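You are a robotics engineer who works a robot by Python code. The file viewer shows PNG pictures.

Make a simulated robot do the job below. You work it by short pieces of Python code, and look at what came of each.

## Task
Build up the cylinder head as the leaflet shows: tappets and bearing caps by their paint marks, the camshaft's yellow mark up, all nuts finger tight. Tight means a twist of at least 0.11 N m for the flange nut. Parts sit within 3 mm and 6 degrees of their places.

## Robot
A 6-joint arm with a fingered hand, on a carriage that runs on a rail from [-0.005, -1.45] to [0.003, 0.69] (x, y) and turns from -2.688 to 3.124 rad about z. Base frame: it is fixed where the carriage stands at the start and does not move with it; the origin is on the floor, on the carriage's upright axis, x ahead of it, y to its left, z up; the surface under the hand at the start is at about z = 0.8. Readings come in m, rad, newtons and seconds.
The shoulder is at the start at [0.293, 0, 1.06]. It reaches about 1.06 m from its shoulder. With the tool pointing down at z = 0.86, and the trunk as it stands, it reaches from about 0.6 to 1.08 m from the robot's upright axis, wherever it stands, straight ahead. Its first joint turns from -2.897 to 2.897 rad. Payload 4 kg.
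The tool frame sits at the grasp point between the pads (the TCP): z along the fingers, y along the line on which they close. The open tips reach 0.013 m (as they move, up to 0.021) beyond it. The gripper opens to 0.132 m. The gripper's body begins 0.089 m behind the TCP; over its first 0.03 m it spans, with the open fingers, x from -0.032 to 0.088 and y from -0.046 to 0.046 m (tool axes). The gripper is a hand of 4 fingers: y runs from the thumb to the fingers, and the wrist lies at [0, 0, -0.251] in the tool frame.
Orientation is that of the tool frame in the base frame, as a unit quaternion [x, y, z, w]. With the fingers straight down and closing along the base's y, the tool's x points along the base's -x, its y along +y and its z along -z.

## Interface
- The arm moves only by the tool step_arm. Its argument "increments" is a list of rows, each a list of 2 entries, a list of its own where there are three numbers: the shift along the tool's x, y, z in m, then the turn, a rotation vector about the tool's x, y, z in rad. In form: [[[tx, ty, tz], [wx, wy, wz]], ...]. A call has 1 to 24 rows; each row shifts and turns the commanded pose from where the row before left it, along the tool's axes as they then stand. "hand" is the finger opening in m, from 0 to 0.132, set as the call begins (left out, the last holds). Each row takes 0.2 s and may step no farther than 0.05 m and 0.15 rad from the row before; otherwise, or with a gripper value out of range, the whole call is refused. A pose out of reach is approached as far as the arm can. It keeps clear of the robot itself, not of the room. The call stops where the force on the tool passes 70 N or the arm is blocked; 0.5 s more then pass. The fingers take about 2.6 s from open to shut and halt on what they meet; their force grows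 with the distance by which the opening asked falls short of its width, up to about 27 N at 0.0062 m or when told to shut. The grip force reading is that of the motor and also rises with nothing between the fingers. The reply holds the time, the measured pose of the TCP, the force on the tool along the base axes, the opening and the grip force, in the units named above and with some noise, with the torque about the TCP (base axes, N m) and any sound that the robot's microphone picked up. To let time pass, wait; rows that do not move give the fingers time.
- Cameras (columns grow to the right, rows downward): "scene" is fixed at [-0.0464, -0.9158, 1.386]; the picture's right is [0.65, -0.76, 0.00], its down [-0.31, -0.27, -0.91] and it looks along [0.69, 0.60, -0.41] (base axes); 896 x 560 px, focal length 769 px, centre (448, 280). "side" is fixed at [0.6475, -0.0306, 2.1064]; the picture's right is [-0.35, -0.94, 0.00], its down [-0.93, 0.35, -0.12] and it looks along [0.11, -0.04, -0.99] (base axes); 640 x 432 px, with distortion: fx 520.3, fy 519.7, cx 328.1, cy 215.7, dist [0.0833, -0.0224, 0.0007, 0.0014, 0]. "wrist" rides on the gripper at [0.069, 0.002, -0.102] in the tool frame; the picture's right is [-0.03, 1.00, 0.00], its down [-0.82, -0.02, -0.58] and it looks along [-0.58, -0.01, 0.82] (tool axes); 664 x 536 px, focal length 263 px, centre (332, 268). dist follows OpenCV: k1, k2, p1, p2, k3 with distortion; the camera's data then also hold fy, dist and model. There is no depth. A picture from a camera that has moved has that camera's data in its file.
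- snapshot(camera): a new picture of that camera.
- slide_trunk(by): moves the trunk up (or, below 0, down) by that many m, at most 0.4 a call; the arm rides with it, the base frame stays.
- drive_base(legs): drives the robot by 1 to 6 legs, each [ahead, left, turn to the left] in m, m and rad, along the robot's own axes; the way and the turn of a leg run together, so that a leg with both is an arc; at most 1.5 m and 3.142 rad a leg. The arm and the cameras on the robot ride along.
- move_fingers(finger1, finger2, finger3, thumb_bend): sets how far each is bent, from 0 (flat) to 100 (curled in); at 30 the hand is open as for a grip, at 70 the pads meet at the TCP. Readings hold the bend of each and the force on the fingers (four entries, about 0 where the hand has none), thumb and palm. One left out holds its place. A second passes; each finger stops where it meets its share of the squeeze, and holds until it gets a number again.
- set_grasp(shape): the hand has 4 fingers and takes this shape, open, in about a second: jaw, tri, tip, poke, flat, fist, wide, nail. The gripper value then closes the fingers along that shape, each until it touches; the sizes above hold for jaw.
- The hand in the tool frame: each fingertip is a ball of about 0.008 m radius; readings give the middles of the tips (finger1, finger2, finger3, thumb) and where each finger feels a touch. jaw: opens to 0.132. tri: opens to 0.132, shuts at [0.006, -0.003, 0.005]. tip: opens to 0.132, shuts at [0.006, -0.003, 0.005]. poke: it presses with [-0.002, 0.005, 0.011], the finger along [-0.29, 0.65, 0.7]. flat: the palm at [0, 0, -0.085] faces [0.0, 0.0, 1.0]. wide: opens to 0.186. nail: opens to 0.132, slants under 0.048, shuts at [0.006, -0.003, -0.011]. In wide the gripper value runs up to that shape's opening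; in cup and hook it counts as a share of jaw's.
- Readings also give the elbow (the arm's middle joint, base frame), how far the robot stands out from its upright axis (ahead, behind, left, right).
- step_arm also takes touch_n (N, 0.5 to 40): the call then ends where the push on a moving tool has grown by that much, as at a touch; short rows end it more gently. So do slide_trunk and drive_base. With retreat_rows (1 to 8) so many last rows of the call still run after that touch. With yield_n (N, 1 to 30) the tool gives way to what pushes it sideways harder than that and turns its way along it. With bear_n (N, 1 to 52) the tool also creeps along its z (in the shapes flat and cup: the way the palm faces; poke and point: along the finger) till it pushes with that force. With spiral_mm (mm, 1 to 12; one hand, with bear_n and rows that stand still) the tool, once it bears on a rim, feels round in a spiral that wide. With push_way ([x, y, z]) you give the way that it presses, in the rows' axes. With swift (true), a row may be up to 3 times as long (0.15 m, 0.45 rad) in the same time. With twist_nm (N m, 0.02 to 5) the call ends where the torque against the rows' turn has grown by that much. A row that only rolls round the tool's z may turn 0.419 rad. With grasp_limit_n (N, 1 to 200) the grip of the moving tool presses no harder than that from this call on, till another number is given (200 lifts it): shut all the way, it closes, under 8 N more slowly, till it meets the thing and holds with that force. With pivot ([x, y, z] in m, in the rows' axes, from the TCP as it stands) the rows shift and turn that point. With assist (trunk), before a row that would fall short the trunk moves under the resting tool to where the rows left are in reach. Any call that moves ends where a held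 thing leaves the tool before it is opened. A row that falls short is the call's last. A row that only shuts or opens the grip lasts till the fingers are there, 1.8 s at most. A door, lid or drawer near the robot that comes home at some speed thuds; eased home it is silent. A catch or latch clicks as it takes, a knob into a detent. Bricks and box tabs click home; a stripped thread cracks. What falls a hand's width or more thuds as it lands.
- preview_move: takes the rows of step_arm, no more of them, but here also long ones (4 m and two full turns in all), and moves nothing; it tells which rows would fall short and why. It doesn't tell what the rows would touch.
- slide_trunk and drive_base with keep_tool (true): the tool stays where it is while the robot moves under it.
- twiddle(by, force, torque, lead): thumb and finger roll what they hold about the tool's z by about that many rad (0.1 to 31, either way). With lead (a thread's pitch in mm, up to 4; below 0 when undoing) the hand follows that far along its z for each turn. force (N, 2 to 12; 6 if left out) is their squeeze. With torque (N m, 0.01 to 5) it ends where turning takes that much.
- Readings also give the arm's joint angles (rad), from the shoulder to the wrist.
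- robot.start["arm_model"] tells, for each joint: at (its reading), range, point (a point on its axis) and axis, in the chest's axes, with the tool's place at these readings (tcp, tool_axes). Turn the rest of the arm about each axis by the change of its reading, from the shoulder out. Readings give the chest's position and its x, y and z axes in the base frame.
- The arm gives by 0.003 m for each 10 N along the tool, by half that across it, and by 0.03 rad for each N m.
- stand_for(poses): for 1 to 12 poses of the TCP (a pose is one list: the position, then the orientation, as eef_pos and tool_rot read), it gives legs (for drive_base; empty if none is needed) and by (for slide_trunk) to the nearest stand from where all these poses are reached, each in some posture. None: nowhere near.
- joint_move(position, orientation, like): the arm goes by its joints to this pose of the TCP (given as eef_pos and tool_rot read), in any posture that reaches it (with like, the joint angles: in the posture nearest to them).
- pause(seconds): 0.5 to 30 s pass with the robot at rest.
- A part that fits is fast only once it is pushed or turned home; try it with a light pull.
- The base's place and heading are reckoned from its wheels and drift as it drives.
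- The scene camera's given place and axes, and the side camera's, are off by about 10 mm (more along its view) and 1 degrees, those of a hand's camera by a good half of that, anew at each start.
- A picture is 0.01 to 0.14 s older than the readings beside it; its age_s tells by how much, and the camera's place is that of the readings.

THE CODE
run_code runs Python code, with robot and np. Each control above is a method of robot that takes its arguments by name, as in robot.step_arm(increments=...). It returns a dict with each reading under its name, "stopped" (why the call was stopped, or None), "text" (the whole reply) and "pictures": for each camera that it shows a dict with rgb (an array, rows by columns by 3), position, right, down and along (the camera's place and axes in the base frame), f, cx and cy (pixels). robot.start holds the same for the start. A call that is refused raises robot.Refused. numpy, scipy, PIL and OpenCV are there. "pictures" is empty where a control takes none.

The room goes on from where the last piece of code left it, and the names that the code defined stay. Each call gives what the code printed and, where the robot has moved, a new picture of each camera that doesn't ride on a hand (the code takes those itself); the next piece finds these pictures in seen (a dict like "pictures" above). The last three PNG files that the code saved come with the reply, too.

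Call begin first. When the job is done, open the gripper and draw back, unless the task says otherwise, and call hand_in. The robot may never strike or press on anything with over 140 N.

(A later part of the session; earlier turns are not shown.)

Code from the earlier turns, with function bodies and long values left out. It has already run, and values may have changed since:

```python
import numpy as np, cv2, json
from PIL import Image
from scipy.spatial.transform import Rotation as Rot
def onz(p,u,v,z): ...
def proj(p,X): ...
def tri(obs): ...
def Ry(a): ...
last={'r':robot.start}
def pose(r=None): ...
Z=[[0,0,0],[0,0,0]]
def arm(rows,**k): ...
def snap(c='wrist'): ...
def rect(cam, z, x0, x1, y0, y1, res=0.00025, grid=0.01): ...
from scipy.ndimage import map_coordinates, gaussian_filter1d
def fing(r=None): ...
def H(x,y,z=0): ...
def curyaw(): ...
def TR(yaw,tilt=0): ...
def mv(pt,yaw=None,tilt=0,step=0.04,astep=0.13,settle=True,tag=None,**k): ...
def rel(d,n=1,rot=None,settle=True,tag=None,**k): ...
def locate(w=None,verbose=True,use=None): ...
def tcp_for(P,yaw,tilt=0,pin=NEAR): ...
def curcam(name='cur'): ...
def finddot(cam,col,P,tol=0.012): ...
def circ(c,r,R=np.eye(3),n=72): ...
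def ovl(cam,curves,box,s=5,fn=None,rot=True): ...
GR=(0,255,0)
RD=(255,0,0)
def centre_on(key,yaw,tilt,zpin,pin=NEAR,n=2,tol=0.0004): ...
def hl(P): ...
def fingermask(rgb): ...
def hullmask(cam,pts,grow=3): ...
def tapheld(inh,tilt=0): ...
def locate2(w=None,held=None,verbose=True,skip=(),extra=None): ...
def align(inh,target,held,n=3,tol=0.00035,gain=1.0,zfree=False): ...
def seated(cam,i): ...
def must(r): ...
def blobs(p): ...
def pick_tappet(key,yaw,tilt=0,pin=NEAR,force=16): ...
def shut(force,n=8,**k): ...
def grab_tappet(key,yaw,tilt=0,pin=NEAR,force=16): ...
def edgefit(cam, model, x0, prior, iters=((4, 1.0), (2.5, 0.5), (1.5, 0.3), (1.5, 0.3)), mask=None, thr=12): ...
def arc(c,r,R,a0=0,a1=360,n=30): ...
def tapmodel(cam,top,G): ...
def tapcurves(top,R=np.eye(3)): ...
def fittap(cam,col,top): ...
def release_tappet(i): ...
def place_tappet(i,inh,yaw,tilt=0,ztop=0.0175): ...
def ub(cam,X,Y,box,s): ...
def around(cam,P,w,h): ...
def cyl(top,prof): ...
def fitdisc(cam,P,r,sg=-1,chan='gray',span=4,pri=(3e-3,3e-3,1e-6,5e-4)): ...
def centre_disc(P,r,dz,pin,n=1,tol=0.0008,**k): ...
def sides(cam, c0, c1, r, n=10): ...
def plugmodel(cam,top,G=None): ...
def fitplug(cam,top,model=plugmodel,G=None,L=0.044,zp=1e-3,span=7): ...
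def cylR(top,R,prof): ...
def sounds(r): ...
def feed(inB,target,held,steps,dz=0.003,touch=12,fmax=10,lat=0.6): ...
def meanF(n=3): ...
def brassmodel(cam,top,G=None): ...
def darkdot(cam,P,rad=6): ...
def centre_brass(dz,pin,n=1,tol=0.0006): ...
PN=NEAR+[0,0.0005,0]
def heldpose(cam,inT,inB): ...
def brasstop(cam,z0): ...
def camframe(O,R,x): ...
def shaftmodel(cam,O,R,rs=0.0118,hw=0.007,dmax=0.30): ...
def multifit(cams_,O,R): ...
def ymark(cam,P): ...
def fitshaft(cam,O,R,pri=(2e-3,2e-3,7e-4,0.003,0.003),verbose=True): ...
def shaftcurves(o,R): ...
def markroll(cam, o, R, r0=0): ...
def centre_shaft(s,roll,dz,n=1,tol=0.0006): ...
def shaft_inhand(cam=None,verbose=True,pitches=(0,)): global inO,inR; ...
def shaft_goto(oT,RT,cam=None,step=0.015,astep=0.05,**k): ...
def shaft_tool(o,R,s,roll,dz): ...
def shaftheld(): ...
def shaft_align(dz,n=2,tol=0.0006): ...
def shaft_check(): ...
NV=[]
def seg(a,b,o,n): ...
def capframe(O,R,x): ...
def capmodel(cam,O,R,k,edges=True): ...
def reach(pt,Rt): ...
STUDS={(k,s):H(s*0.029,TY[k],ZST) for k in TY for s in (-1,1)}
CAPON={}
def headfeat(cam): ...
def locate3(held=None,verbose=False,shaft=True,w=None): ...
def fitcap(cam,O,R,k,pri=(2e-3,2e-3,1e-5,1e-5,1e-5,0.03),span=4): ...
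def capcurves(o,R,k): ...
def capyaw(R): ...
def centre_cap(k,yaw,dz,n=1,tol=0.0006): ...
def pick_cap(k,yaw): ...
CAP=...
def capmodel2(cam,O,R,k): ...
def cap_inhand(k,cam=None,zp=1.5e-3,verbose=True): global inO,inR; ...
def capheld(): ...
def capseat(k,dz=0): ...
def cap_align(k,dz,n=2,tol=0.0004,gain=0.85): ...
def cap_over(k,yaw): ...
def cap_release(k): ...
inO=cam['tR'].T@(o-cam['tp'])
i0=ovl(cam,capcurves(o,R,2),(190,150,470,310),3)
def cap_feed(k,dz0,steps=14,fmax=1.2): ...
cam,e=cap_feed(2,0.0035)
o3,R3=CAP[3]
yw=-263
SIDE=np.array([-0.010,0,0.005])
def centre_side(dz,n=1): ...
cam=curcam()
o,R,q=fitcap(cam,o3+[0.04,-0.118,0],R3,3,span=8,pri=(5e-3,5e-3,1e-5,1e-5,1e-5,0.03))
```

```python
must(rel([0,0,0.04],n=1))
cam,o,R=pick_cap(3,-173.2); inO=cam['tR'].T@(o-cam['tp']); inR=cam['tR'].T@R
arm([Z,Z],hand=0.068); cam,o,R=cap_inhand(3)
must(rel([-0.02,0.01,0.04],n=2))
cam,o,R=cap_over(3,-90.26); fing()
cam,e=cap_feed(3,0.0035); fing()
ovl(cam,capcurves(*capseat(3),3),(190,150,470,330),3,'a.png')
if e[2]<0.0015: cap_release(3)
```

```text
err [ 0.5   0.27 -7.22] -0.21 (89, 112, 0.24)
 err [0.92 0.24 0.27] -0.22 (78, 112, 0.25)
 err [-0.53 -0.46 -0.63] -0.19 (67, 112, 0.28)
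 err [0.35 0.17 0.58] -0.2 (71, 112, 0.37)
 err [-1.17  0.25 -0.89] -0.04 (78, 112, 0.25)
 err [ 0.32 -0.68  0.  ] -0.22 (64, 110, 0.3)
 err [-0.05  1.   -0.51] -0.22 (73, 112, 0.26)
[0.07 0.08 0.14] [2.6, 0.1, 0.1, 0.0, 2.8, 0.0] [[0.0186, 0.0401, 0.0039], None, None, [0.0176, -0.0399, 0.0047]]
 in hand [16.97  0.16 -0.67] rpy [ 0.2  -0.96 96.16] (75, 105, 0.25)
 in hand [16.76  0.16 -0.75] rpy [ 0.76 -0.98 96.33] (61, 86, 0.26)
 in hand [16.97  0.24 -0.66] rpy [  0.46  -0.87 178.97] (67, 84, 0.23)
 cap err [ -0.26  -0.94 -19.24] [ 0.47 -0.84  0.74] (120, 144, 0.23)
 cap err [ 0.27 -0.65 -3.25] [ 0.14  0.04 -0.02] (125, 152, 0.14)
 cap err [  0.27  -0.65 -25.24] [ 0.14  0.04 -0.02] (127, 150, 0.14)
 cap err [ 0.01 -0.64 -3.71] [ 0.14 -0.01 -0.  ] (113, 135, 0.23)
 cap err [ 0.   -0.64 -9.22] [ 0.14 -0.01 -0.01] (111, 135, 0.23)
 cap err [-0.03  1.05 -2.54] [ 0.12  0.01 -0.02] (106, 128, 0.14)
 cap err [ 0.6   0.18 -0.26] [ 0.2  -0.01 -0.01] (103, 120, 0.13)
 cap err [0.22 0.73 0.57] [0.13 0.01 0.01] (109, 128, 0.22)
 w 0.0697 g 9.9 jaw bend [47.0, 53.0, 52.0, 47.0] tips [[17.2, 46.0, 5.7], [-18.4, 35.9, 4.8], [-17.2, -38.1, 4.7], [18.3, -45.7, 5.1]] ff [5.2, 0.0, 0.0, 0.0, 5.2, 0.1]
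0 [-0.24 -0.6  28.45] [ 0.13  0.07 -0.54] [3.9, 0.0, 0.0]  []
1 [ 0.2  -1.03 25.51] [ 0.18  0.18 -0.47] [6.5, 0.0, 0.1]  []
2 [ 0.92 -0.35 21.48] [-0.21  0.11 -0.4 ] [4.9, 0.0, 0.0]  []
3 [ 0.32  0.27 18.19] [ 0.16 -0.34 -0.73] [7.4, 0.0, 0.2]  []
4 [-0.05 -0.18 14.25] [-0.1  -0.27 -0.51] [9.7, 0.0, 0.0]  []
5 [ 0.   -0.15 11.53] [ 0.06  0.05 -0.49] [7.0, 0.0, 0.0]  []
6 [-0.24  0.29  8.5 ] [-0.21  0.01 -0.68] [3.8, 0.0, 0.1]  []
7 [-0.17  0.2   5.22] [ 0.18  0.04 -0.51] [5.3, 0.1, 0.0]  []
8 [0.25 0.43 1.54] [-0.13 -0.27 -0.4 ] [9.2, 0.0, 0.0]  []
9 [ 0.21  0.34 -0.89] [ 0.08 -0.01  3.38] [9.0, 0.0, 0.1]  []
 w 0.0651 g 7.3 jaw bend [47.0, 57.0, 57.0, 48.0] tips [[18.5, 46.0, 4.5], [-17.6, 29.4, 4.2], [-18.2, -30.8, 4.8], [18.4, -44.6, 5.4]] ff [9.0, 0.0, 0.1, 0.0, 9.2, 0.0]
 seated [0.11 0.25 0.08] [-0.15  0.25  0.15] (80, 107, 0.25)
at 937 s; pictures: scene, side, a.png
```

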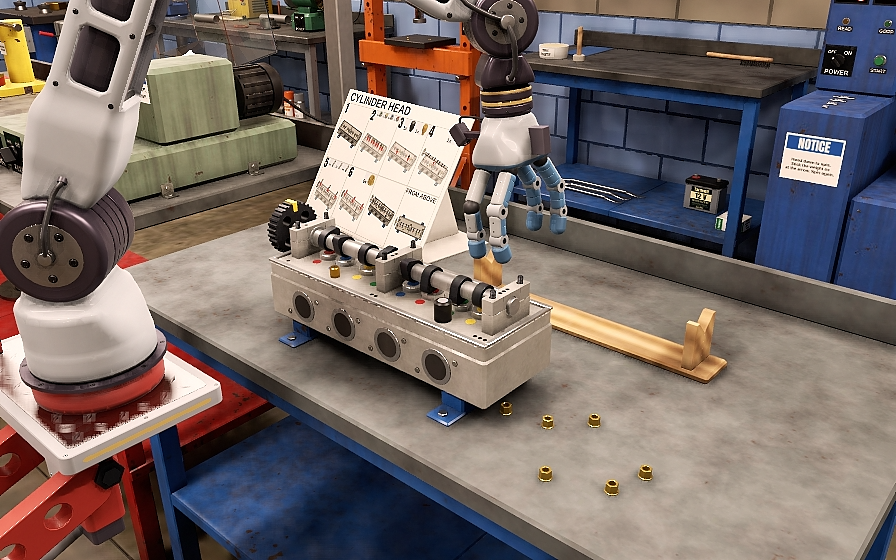

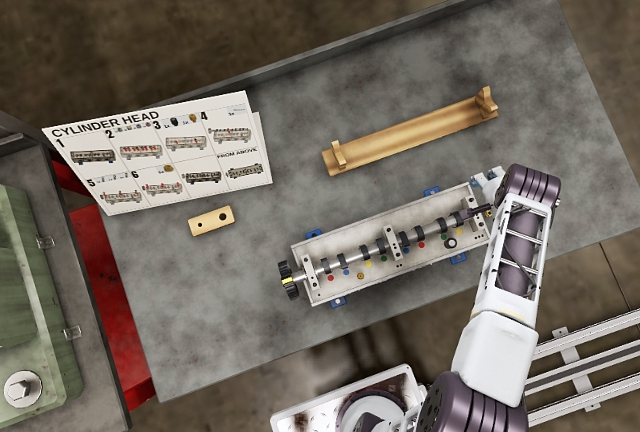

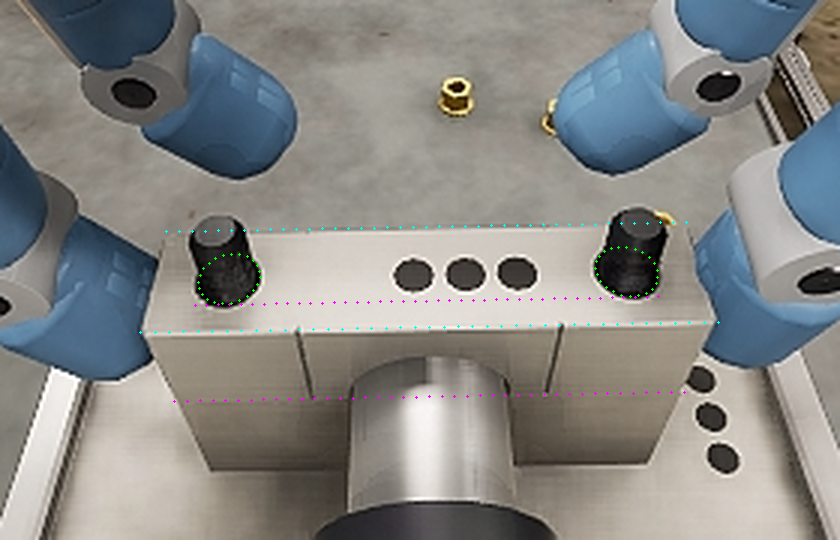

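```python
def rp2(v,px,py): 
    X=[0.81-py*0.00033,-0.37-px*0.00033,0.82]; return (NV[v],*proj(NV[v],X)[0])
NUT={}
for n_,a,b in [('A',(412,333),(407,1083-758)),('B',(283,455),(278,1205-758)),('C',(705,483),(703,1233-758)),('D',(658,626),(655,1377-758)),('E',(451,711),(446,1463-758))]:
    NUT[n_]=tri([rp2(1,*a),rp2(3,*b)]); print(n_,NUT[n_])
zt=np.mean([v[2] for v in NUT.values()]); NUT['F']=onz(*rp2(1,108,486),zt); print('F',NUT['F'])
last['r']=robot.set_grasp(shape='tip')
must(mv([0.70,-0.53,1.04],-90,hand=0.03)); must(mv([0.68,-0.58,0.93],-90))
try:
    r=robot.twiddle(by=1.0,force=6); last['r']=r; print(r['text'])
except robot.Refused as ex: print('refused',ex)
```

```text
A [ 0.7001 -0.5022  0.8123]
B [ 0.6581 -0.4578  0.8122]
C [ 0.649  -0.6032  0.8132]
D [ 0.6003 -0.5869  0.8137]
E [ 0.5709 -0.5159  0.8134]
F [ 0.6478 -0.3988  0.813 ]
time: 944.2
eef_pos: [0.6793, -0.576, 0.9309]
tool_rot: [0.708, 0.706, -0.001, -0.002]
wrist_force: [0.1, 0.1, -0.2]
mean force: [0.07, -0.08, 0.0]
torque: [-0.01, 0.0, -0.01]
width: 0.0
grasp_force: 6.6
shape: tip
bend: [70.0, 71.0, 71.0, 70.0]
finger forces: [0.0, 0.0, 0.0, 0.0, 0.0, 0.0]
fingertips: [[0.0176, 0.007, 0.0053], [-0.0181, 0.006, 0.0051], [-0.0179, -0.0048, 0.005], [0.0182, -0.0036, 0.0048]]
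joint angles: [0.979, 0.829, 0.0, 1.208, -0.002, 1.108, -0.976]
elbow: [0.4828, -0.2837, 1.3161]
trunk travel left (down, up): [-0.375, 0.253]
robot x, y, heading: [-0.0019, 0.0001, -0.002]
stands out: [0.738, 0.3, 0.92, 1.681]
chest position: [0.2935, 0.0017, 1.0595]
chest axes: [[1.0, 0.0, 0.0], [0.0, 1.0, 0.0], [0.0, 0.0, 1.0]]
fingers rolled: 0.0
strokes: 0
stopped: the jaws are shut, and hold nothing
at 944 s; pictures: scene, side
```

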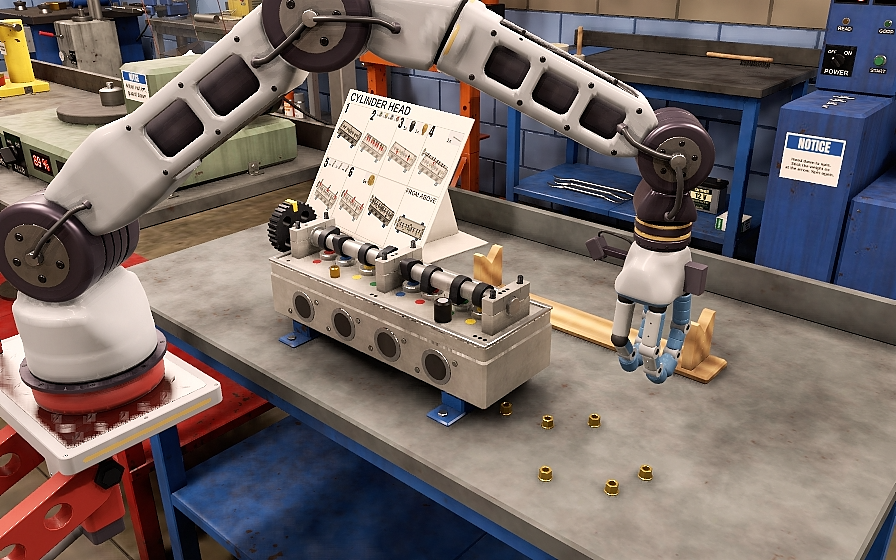

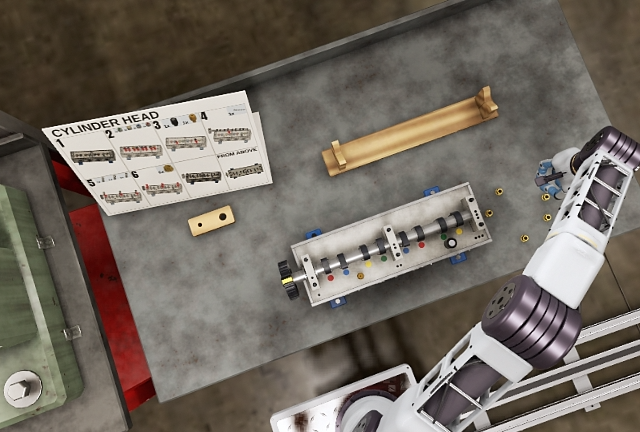

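```python
arm([Z],hand=0.028)
must(mv(tcp_for(NUT['A']+[0,0,0.06],-180),-180)); must(mv(tcp_for(NUT['A']+[0,0,0.018],-180),-180,touch_n=3))
cam=curcam(); ZN=0.8128
def hexpts(c,af,ang,R=np.eye(3),n=6):
    v=[c+R@(af/np.sqrt(3)*np.array([np.cos(np.radians(ang+30+60*i)),np.sin(np.radians(ang+30+60*i)),0])) for i in range(7)]
    return np.vstack([np.linspace(v[i],v[i+1],n) for i in range(6)])
P=np.array([*NUT['A'][:2],ZN])
i0=ovl(cam,[],around(cam,P-[0,0,0.005],28,28),12); i1=cv2.resize(rect(cam,ZN,P[0]-0.014,P[0]+0.014,P[1]-0.014,P[1]+0.014,res=0.00005,grid=0.005),(672,672))
Image.fromarray(np.hstack([i0,i1])).save('a.png'); print(P,cam['position'])
```

```text
[ 0.7001 -0.5022  0.8128] [ 0.755  -0.5069  0.9369]
at 951 s; pictures: scene, side, a.png
```

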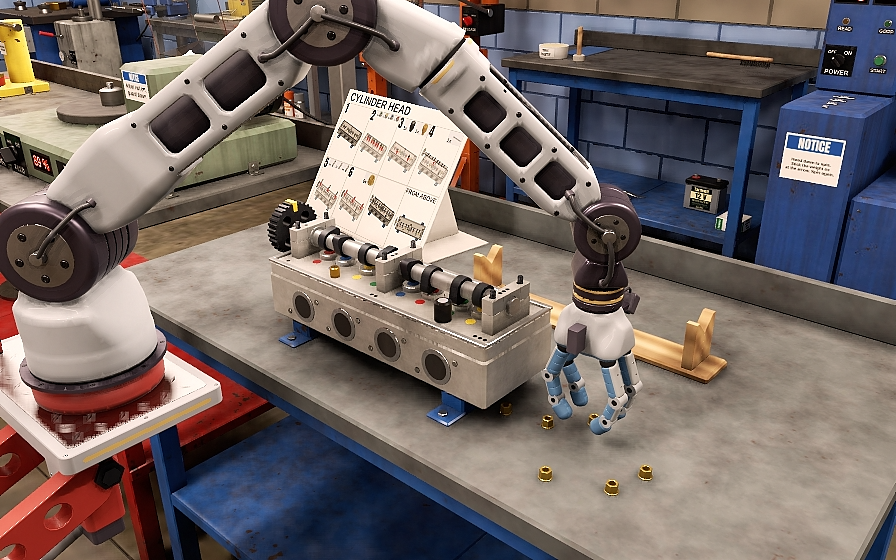

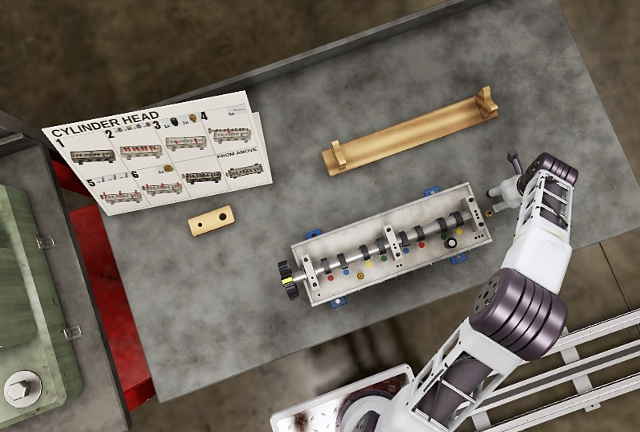

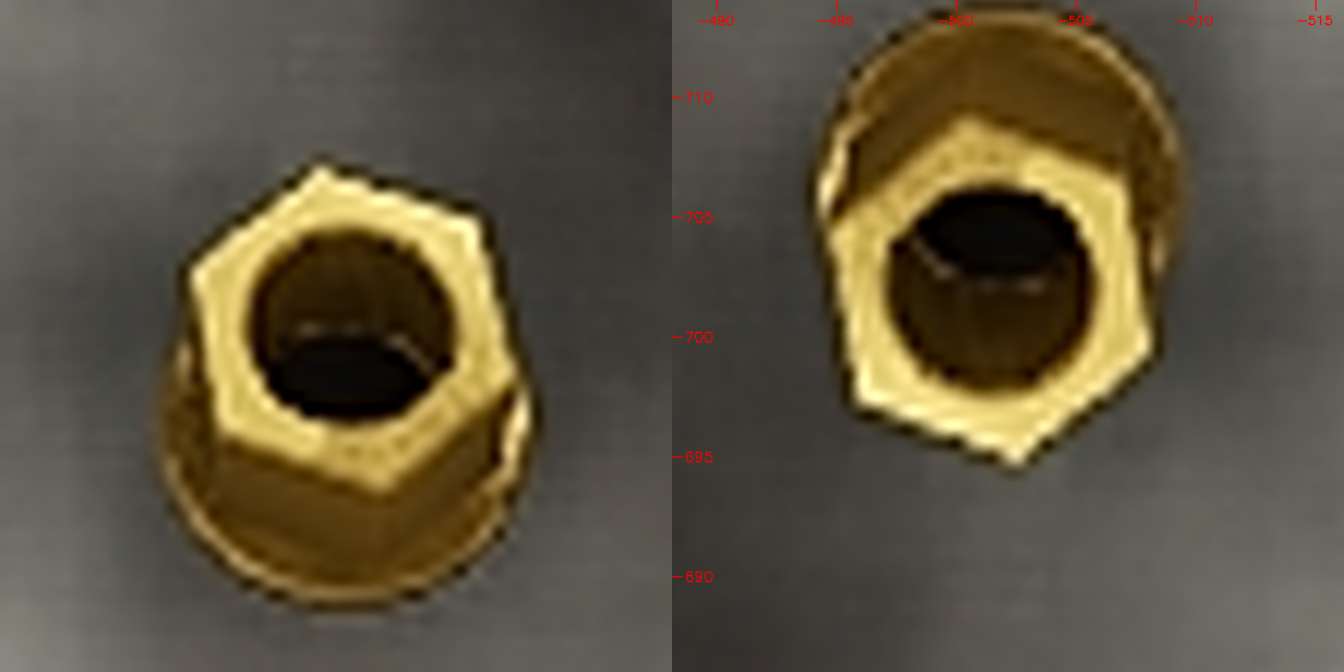

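```python
from scipy.ndimage import gaussian_filter
from scipy.optimize import minimize
NG=dict(af=0.0128,rh=0.00435,rf=0.0085,hf=0.0122)
def nutpts(cam,c,ang,R=np.eye(3),G=None,flange=True,skipdir=None):
    G=G or NG; P=[];T=[]
    for i in range(6):
        a=np.radians(ang+60*i); n=R@[np.cos(a),np.sin(a),0]; t=R@[-np.sin(a),np.cos(a),0]
        if skipdir is not None and abs(n@skipdir)>0.85: continue
        for s in np.linspace(-0.0028,0.0028,5): P.append(c+n*G['af']/2+t*s); T.append(t)
    p,o,t=arc(c,G['rh'],R,n=24); P+=list(p); T+=list(t)
    if flange:
        v=R.T@(cam['position']-c); az=np.degrees(np.arctan2(v[1],v[0])); p,o,t=arc(c-R[:,2]*G['hf'],G['rf'],R,az-55,az+55,14); P+=list(p); T+=list(t)
    return np.array(P),np.array(T)
def gradimg(cam,sig):
    key=('grad',sig)
    if key not in cam:
        g=np.sqrt(cam['rgb'].astype(np.float32)+4)*16
        cam[key]=(np.stack([gaussian_filter(g[...,i],sig,order=(0,1)) for i in range(3)],2),np.stack([gaussian_filter(g[...,i],sig,order=(1,0)) for i in range(3)],2))
    return cam[key]
def escore(cam,P,T,sig):
    gx,gy=gradimg(cam,sig); uv=proj(cam,P); t=proj(cam,P+T*1e-4)-uv; t/=np.linalg.norm(t,axis=1)[:,None]; c=[uv[:,1]-0.5,uv[:,0]-0.5]; s=0
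    for i in range(3): s=s+(map_coordinates(gx[...,i],c,order=1,mode='nearest')*t[:,1]-map_coordinates(gy[...,i],c,order=1,mode='nearest')*t[:,0])**2
    return np.mean(s**0.3)
def fitnut(cam,P,rad=0.003,ang=None,freez=False,tilt=False,R0_=np.eye(3),**k):
    P=np.array(P,float); cands=[]; g=np.arange(-rad,rad+1e-9,0.00075)
    for dx in g:
        for dy in g:
            for a in ([ang] if ang is not None else range(0,60,12)): cands.append((escore(cam,*nutpts(cam,P+[dx,dy,0],a,R0_,**k),1.1),dx,dy,a))
    cands.sort(reverse=True); best=None
    for _,dx,dy,a in cands[:3]:
        def un(x):
            z=x[3] if freez else 0; R=Rot.from_rotvec([x[-2]*0.04,x[-1]*0.04,0]).as_matrix()@R0_ if tilt else R0_
            return P+np.array([x[0],x[1],z])*0.001,x[2]*6,R
        x0=np.array([dx*1000,dy*1000,a/6]+[0]*(freez+2*tilt))
        s=minimize(lambda x:-escore(cam,*nutpts(cam,*un(x),**k),0.7),x0,method='Nelder-Mead',options=dict(initial_simplex=np.vstack([x0,x0+0.4*np.eye(len(x0))]),xatol=0.02,fatol=1e-3))
        if best is None or s.fun<best[0]: best=(s.fun,*un(s.x))
    return best[1],best[2]%60,best[3],round(-best[0],2)
def nutcurves(cam,c,ang,R=np.eye(3)): return [(nutpts(cam,c,ang,R)[0],RD)]
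c,a,_,sc_=fitnut(cam,P); print(c,a,sc_)
s=minimize(lambda x:-escore(cam,*nutpts(cam,c,a,G=dict(zip(NG,x*1e-3))),0.7),np.array(list(NG.values()))*1e3,method='Nelder-Mead'); print(s.x,s.fun)
NG=dict(zip(NG,s.x*1e-3)); ims=[ovl(cam,nutcurves(cam,c,a),around(cam,c-[0,0,0.005],20,20),6)]
NA={}
for n_ in 'ABCDEF':
    res=[]
    for v in (1,2,3,4,5):
        cm=NV[v]; P=np.array([*NUT[n_][:2],ZN]); u,w_=proj(cm,P)[0]
        if not(25<u<640 and 25<w_<510) or fingermask(cm['rgb'])[int(w_),int(u)] or (P-cm['position'])@cm['along']<0.05: continue
        c,a,_,sc_=fitnut(cm,P); res.append((sc_,v,c,a))
    print(n_,[(r_[1],np.round(r_[2][:2]*1000,1).tolist(),round(r_[3]),r_[0]) for r_ in res]); r_=max(res,key=lambda t:t[0]); NUT[n_]=r_[2]; NA[n_]=r_[3]
    ims.append(ovl(NV[r_[1]],nutcurves(NV[r_[1]],r_[2],r_[3]),around(NV[r_[1]],r_[2]-[0,0,0.005],20,20),6))
Image.fromarray(np.hstack(ims)).save('a.png')
```

```text
[ 0.702  -0.5015  0.8128] 37.68811038871363 13.0
[12.5092  4.3919  8.6886 11.1616] -13.39756064288774
A [(1, [700.2, -502.4], 41, np.float64(12.06)), (2, [700.6, -501.9], 39, np.float64(11.29)), (3, [700.6, -502.1], 38, np.float64(14.51)), (4, [701.1, -502.3], 42, np.float64(11.38)), (5, [700.6, -502.5], 40, np.float64(9.34))]
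B [(1, [658.3, -458.5], 4, np.float64(12.46)), (2, [658.6, -457.6], 8, np.float64(12.7)), (3, [658.5, -457.8], 8, np.float64(15.01)), (5, [658.6, -458.5], 9, np.float64(11.71))]
C [(1, [648.4, -603.1], 47, np.float64(13.18)), (2, [648.4, -603.4], 45, np.float64(12.52)), (3, [648.6, -603.4], 48, np.float64(12.8)), (4, [648.9, -603.5], 46, np.float64(12.69)), (5, [648.7, -603.3], 48, np.float64(12.58))]
D [(1, [599.8, -586.8], 45, np.float64(14.13)), (2, [599.4, -586.8], 44, np.float64(12.27)), (3, [599.6, -586.9], 44, np.float64(12.71)), (4, [600.2, -586.9], 45, np.float64(11.4)), (5, [600.0, -586.9], 45, np.float64(13.05))]
E [(1, [570.9, -515.8], 21, np.float64(11.76)), (2, [570.3, -515.1], 22, np.float64(14.67)), (3, [570.6, -515.4], 23, np.float64(13.12)), (4, [571.1, -515.4], 23, np.float64(12.6)), (5, [571.0, -515.6], 21, np.float64(12.96))]
F [(1, [647.8, -399.0], 41, np.float64(9.32)), (2, [648.6, -397.8], 37, np.float64(8.56)), (5, [648.2, -399.3], 43, np.float64(9.72))]
at 951 s; pictures: a.png
```

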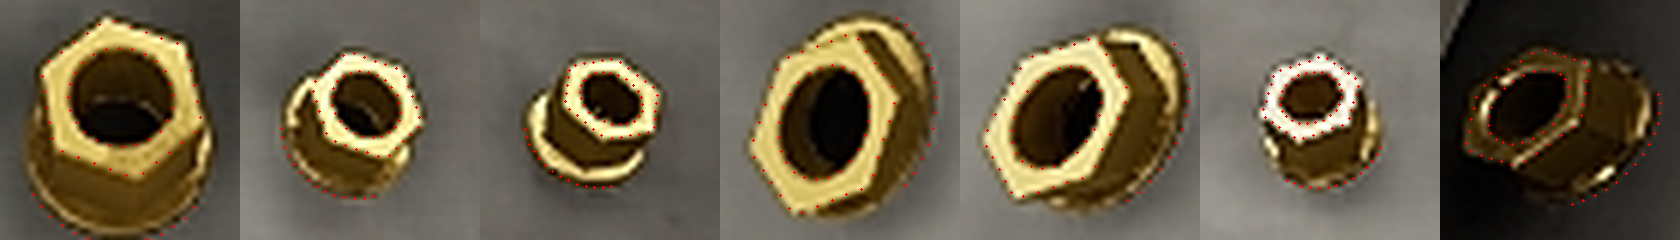

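```python
NG=dict(af=0.0126,rh=0.00437,rf=0.0085,hf=0.0115); ZN=0.8126
NUT['A']=np.array([0.7006,-0.5022,ZN]); NA['A']=39
def centre_nut(n_,dz,n=1,tol=0.0005,pin=None):
    pin=PN if pin is None else pin
    for i in range(n+1):
        cam=curcam(); c,a,_,sc_=fitnut(cam,np.array([*NUT[n_][:2],ZN]),ang=NA[n_]); e=c+[0,0,dz]-(cam['tp']+cam['tR']@pin)
        ey=(a-np.degrees(np.arctan2(cam['tR'][1,1],cam['tR'][0,1]))+30)%60-30; print(' err',np.round(e*1000,2),round(ey,1),sc_)
        if np.linalg.norm(e)<tol or i==n: break
        rel(e*0.9)
    return cam,c,a
yw=-51
must(rel([0,0,0.03])); must(mv(tcp_for(NUT['A']+[0,0,0.045],yw),yw,hand=0.024)); must(mv(tcp_for(NUT['A']+[0,0,0.018],yw),yw,touch_n=3))
centre_nut('A',0.014); must(rel([0,0,-0.011],n=3,touch_n=3)); centre_nut('A',0.002)
r=rel([0,0,-0.007],n=7,touch_n=2,tag='table'); print(meanF(),last['r']['finger forces'],last['r'].get('touch'))
cam,c,a=centre_nut('A',0,n=0)
ovl(cam,nutcurves(cam,c,a),(270,180,390,270),7,'a.png'); None
```

```text
err [-0.93  0.23 -4.89] 1.2 13.65
 err [-1.15  0.47 -0.11] 1.6 13.6
 err [-0.25  0.84  0.51] 0.6 13.78
 err [ 0.71 -0.05 -1.15] -0.7 13.7
table t 960.9 p [ 0.7107 -0.5158  0.8157] rpy [  0.21   0.1  -51.08] F [-0.2, -0.8, 1.3] T [0.0, -0.05, -0.04] w 0.0235 g 0.0 stop stopped in row 8: the force on the tool changed by as much as was asked; the commanded pose now lies on the row's line, as far along as the tool got
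[0.14 0.3  0.47] [0.1, 0.0, 0.4, 0.1, 0.0, 0.1] [None, None, [-0.0201, -0.0185, 0.0153], None]
 err [ 0.81 -0.09  2.52] -0.4 13.33
at 962 s; pictures: scene, side, a.png
```

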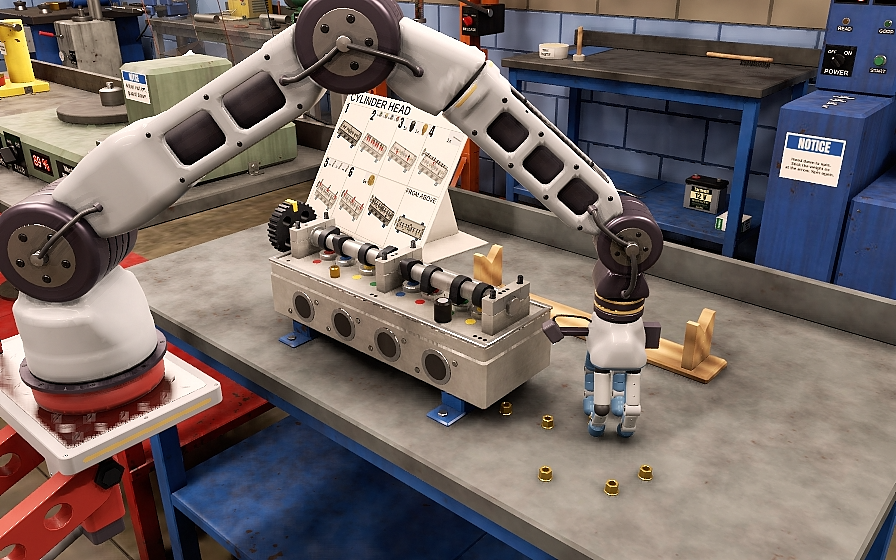

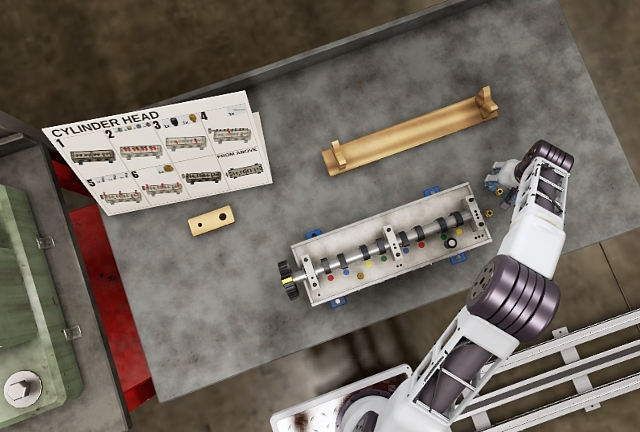

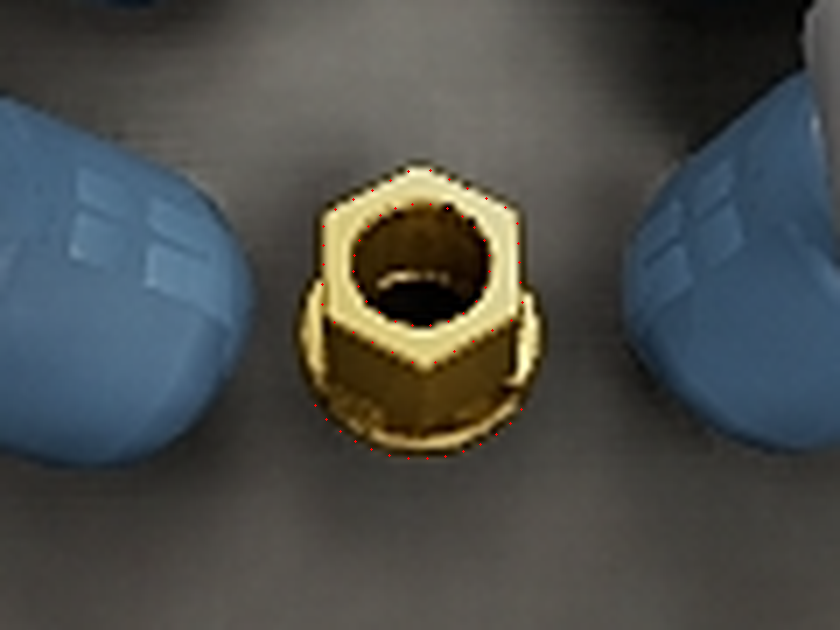

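```python
rel([0.0006,0,0.0002]); shut(8); fing(); print(last['r'].get('touch'),meanF())
cam=curcam(); c1,a1,R1,sc_=fitnut(cam,c,ang=a,tilt=True,skipdir=cam['tR'][:,1]); print(cam['tR'].T@(c1-cam['tp'])*1000,a1,np.degrees(Rot.from_matrix(R1).as_rotvec()),sc_)
i0=ovl(cam,nutcurves(cam,c1,a1,R1),(270,180,390,270),6)
r=robot.twiddle(by=0.5,force=6); last['r']=r; print(r['text'])
cam=curcam(); c2,a2,R2,sc_=fitnut(cam,c1); print(c2-c1,a2,sc_)
Image.fromarray(np.hstack([i0,ovl(cam,nutcurves(cam,c2,a2),(270,180,390,270),6)])).save('a.png')
```

```text
w 0.0075 g 4.0 tip bend [67.0, 71.0, 71.0, 66.0] tips [[18.0, 13.5, 5.1], [-17.8, 7.4, 4.3], [-17.8, -5.5, 3.5], [18.5, -13.1, 4.8]] ff [3.4, 0.0, 0.0, 0.0, 3.5, 0.0]
[[0.0177, 0.0071, 0.0053], None, None, [0.0186, -0.0079, 0.0055]] [0.1  0.16 0.06]
[18.0816 -0.2996  2.2978] 39.42219321378685 [-2.7868 -1.6822  0.    ] 14.98
time: 974.0
eef_pos: [0.7109, -0.5155, 0.8152]
tool_rot: [0.64, 0.768, 0.001, 0.0]
wrist_force: [0.6, -0.5, 1.0]
mean force: [0.14, -0.06, 0.34]
torque: [0.01, -0.03, 0.01]
width: 0.0122
grasp_force: 0.1
shape: tip
bend: [65.0, 69.0, 69.0, 65.0]
finger forces: [0.2, 0.1, 0.0, 0.1, 0.0, 0.0]
fingertips: [[0.0176, 0.0158, 0.0048], [-0.018, 0.0099, 0.005], [-0.0182, -0.0086, 0.0048], [0.0183, -0.0173, 0.0063]]
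joint angles: [0.892, 0.908, 0.0, 1.398, 0.005, 0.836, -1.077]
elbow: [0.5193, -0.2782, 1.2896]
trunk travel left (down, up): [-0.375, 0.253]
robot x, y, heading: [-0.0019, 0.0001, -0.002]
stands out: [0.773, 0.3, 0.92, 1.681]
chest position: [0.2935, 0.0017, 1.0595]
chest axes: [[1.0, 0.0, 0.0], [0.0, 1.0, 0.0], [0.0, 0.0, 1.0]]
fingers rolled: 0.506
strokes: 1
[0.0076 0.0039 0.    ] 11.9316290882883 14.42
at 974 s; pictures: scene, side, a.png
```

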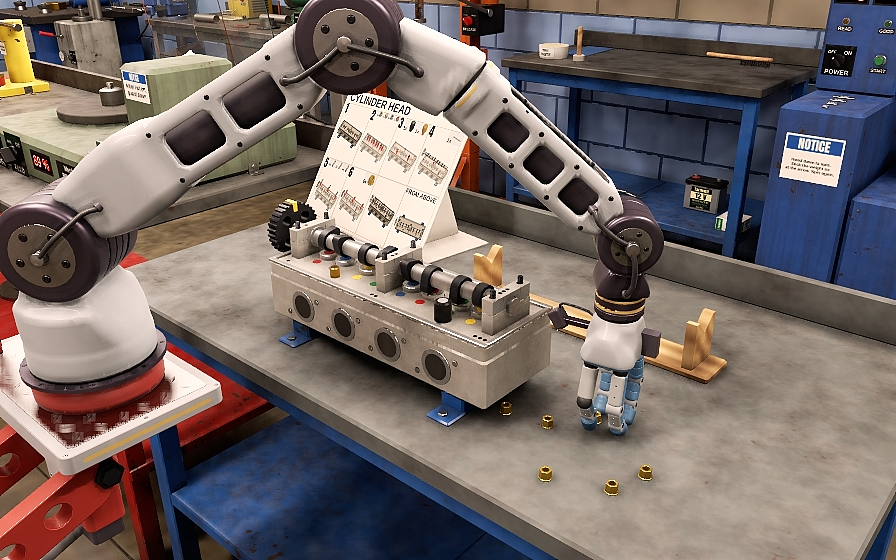

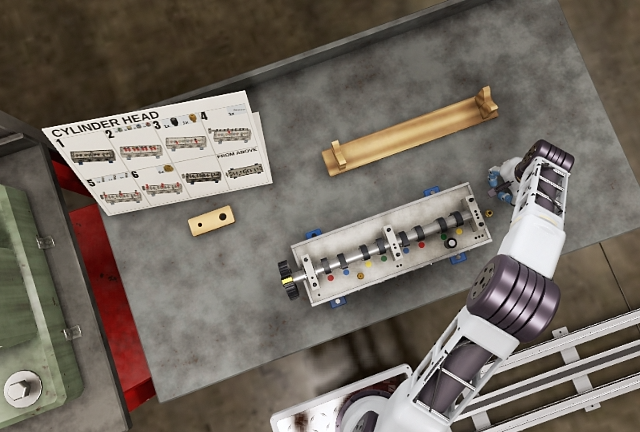

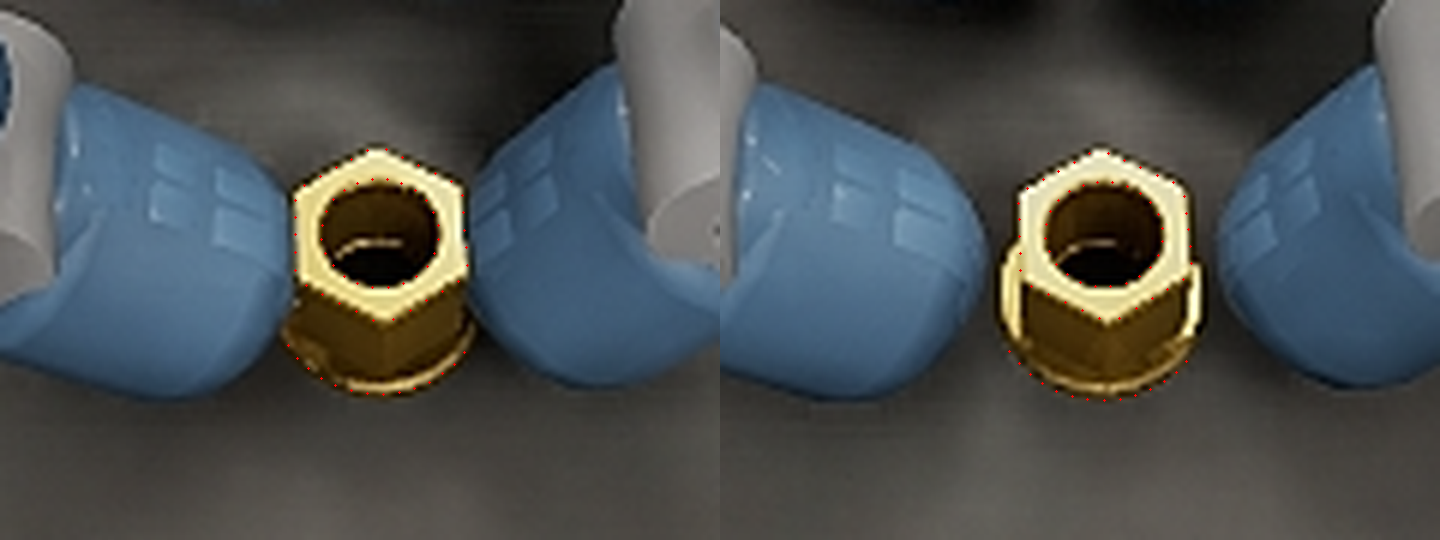

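```python
NT=-4.0; NUT['A']=c2; NA['A']=a2; NH=0.013
def nut_inhand(cam=None,verbose=True,freez=False):
    global inO,inR,inA
    cam=cam or curcam(); O=cam['tp']+cam['tR']@inO; ya=np.degrees(np.arctan2(cam['tR'][1,1],cam['tR'][0,1]))
    c,a,R,sc_=fitnut(cam,O,rad=0.0008,ang=ya+inA,tilt=True,freez=freez,skipdir=cam['tR'][:,1])
    if verbose: print(' nut in hand',np.round(cam['tR'].T@(c-cam['tp'])*1000,2),'flat',round((a-ya+30)%60-30,1),'tilt',np.round(np.degrees(Rot.from_matrix(R).as_rotvec()[:2]),1),sc_)
    return cam,c,a,R
def grip(force,n=10):
    r=arm([Z],hand=0.0,grasp_limit_n=force)
    for i in range(n):
        ff=r['finger forces']
        if min(ff[0],ff[4])>0.72*min(force,26): break
        r=arm([Z,Z])
    return r
def pick_nut(n_,yw,approach=True,force=9):
    global inO,inA
    if approach:
        must(mv(tcp_for(NUT[n_]+[0,0,0.07],yw,NT),yw,NT,hand=0.024)); must(mv(tcp_for(NUT[n_]+[0,0,0.02],yw,NT),yw,NT,touch_n=3))
    centre_nut(n_,0.014); must(rel([0,0,-0.011],n=3,touch_n=3)); cam,c,a=centre_nut(n_,0.002,n=2)
    r=rel([0,0,-0.0065],n=7,touch_n=2); cam0,c,a=centre_nut(n_,-0.0025,n=0)
    e=c-(cam0['tp']+cam0['tR']@PN); e[2]=0.0002
    if np.linalg.norm(e[:2])>0.0007: rel(e); cam0,c,a=centre_nut(n_,-0.0025,n=0)
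    grip(force); fing()
    inO=cam0['tR'].T@(c-cam0['tp']); inA=(a-np.degrees(np.arctan2(cam0['tR'][1,1],cam0['tR'][0,1]))+30)%60-30
    must(rel([0,0,0.02],n=4)); cam,c,a,R=nut_inhand(); inO=cam['tR'].T@(c-cam['tp']); return cam,c,a,R
arm([Z],hand=0.024); must(rel([0,0,0.02],n=3)); yw=a2-90; must(mv(tcp_for(c2+[0,0,0.016],yw,NT),yw,NT))
cam,c,a,R=pick_nut('A',yw,approach=False); i0=ovl(cam,nutcurves(cam,c,a,R),(270,180,390,270),6)
def nutheld(): return np.vstack([circ(inO,0.008,Ry(4)),circ(inO+Ry(4)@[0,0,NH],0.009,Ry(4))])
def nutbot(cam): return cam['tp']+cam['tR']@(inO+Ry(4)@[0,0,NH])
def nut_align(st,dz,n=2,tol=0.0003,gain=0.85,zfree=False):
    for i in range(n+1):
        cam=locate3(held=nutheld()); e=STUDS[st]+[0,0,dz]-nutbot(cam); up=cam['tR']@Ry(4)@[0,0,-1]; print(' nut err',np.round(e*1000,2),np.round(np.degrees(up[:2]),2),cam['n'])
        if zfree: e[2]=0
        if (np.linalg.norm(e[:2])<tol and abs(e[2])<0.001) or i==n: break
        rel(e*gain)
    return cam
def nut_over(st,yw):
    p,R=pose(); must(rel([0,0,1.04-p[2]],n=6,settle=False))
    must(mv(tcp_for(STUDS[st]+[0,0,0.055],yw,NT,inO),yw,NT)); nut_align(st,0.02,n=1); nut_align(st,0.007,n=1); return nut_align(st,0.003,n=3)
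cam=nut_over((3,1),0); cam,c,a,R=nut_inhand(cam)
Image.fromarray(np.hstack([cv2.resize(i0,(800,600)),ovl(cam,nutcurves(cam,c,a,R)+[(m[0],GR) for m in cam['M']],(230,130,430,280),4)])).save('a.png')
```

```text
err [-0.68 -2.03 -2.63] 0.7 14.9
 err [0.44 0.16 0.25] -0.6 14.93
 err [ 0.47 -0.11 -0.8 ] -0.0 14.71
 err [ 0.48 -0.37 -0.13] 0.1 14.43
 err [ 0.49 -0.35 -0.24] 0.3 14.34
 t 981.2 p [ 0.7103 -0.5163  0.8166] rpy [  0.08  -3.92 -78.15] F [-0.2, 0.3, 0.2] T [0.01, 0.01, -0.02] w 0.0238 g 0.0 stop stopped in row 7: the force on the tool changed by as much as was asked; the commanded pose now lies on the row's line, as far along as the tool got
 err [-0.46  0.6   0.3 ] -1.1 14.56
 err [ 0.18 -0.17  0.21] -2.6 14.53
 w 0.0001 g 8.9 tip bend [71.0, 71.0, 71.0, 71.0] tips [[18.5, 5.2, 4.1], [-17.7, 5.5, 4.9], [-17.7, -6.0, 5.9], [18.1, -6.2, 4.0]] ff [0.0, 0.0, 0.0, 0.1, 0.0, 0.0]
 nut in hand [16.81  1.27  2.36] flat 2.2 tilt [6.5 0.6] 2.81
 nut err [  1.37  -2.38 -23.19] [-0.03 -0.23] (132, 213, 0.28)
 nut err [ 0.8   1.15 -3.13] [-0.05 -0.35] (118, 195, 0.3)
 nut err [  0.81   1.16 -16.12] [-0.06 -0.36] (119, 195, 0.31)
 nut err [ 0.24 -0.39 -2.75] [-0.06 -0.29] (97, 171, 0.37)
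 nut err [ 0.25 -0.39 -6.77] [-0.07 -0.28] (95, 171, 0.37)
 nut err [ 0.34 -0.45 -1.5 ] [-0.05 -0.3 ] (98, 179, 0.35)
 nut err [-0.64  0.83 -0.35] [-0.02 -0.25] (100, 162, 0.34)
 nut err [ 0.12 -0.01 -0.39] [-0.06 -0.26] (107, 170, 0.3)
 nut in hand [19.87  1.76  2.15] flat 7.4 tilt [ 1.7 -4.7] 3.16
at 997 s; pictures: scene, side, a.png
```

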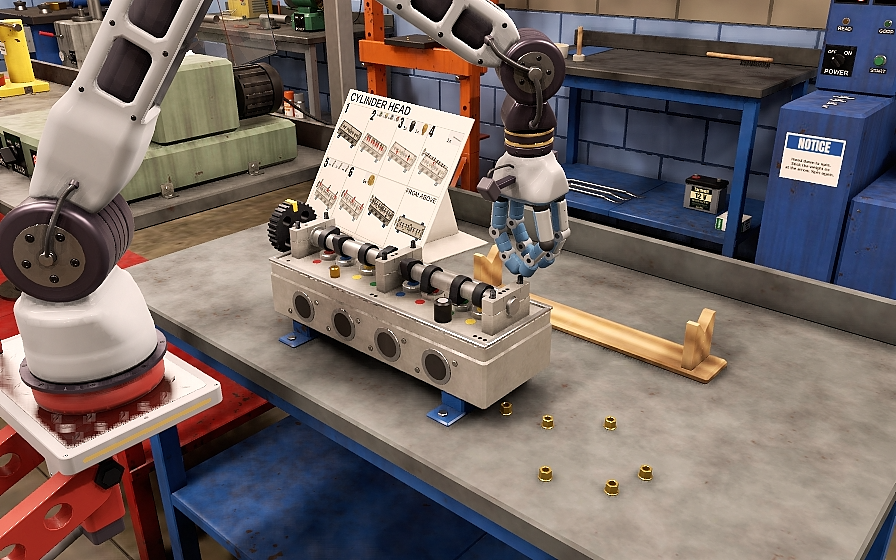

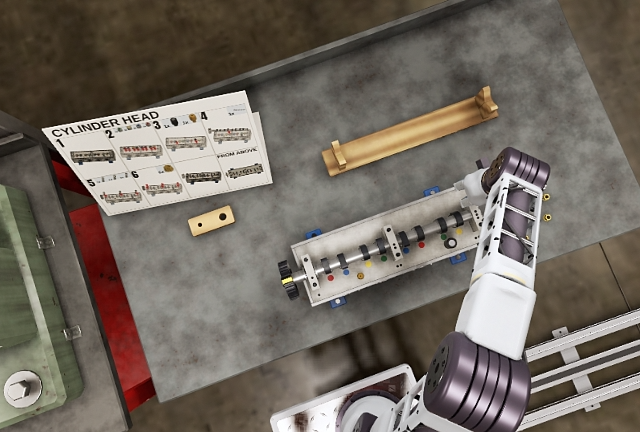

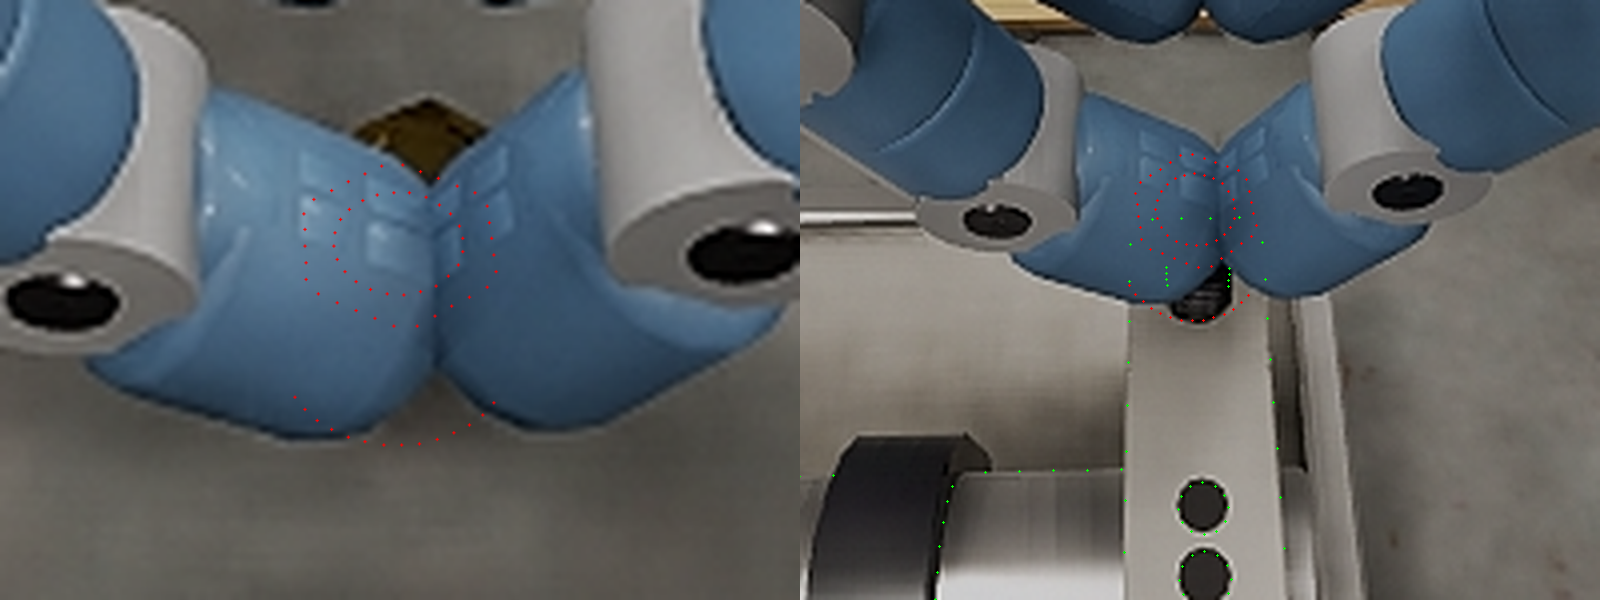

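```python
must(rel([0,0,0.04],n=2)); must(mv([0.72,-0.53,1.03],-80,0)); last['r']=robot.set_grasp(shape='nail'); arm([Z,Z],hand=0.024); fing()
must(mv([0.715,-0.535,0.87],-80,0)); cam=curcam()
sc=snap('scene'); 
c,a,_,sc_=fitnut(cam,np.array([0.713,-0.521,ZN]),rad=0.009); print(c,a,sc_); NUT['A']=c; NA['A']=a
ovl(cam,nutcurves(cam,c,a),(230,130,430,300),4,'a.png'); None
```

```text
w 0.0236 g 0.1 nail bend [70.0, 69.0, 69.0, 51.0] tips [[18.2, 18.5, -11.0], [-17.8, 19.3, -10.8], [-18.2, -19.2, -10.8], [17.4, -22.2, -11.7]] ff [0.1, 0.1, 0.0, 0.0, 0.0, 0.0]
[ 0.7091 -0.5199  0.8126] 4.671961206005919 13.38
at 1006 s; pictures: scene, side, a.png
```

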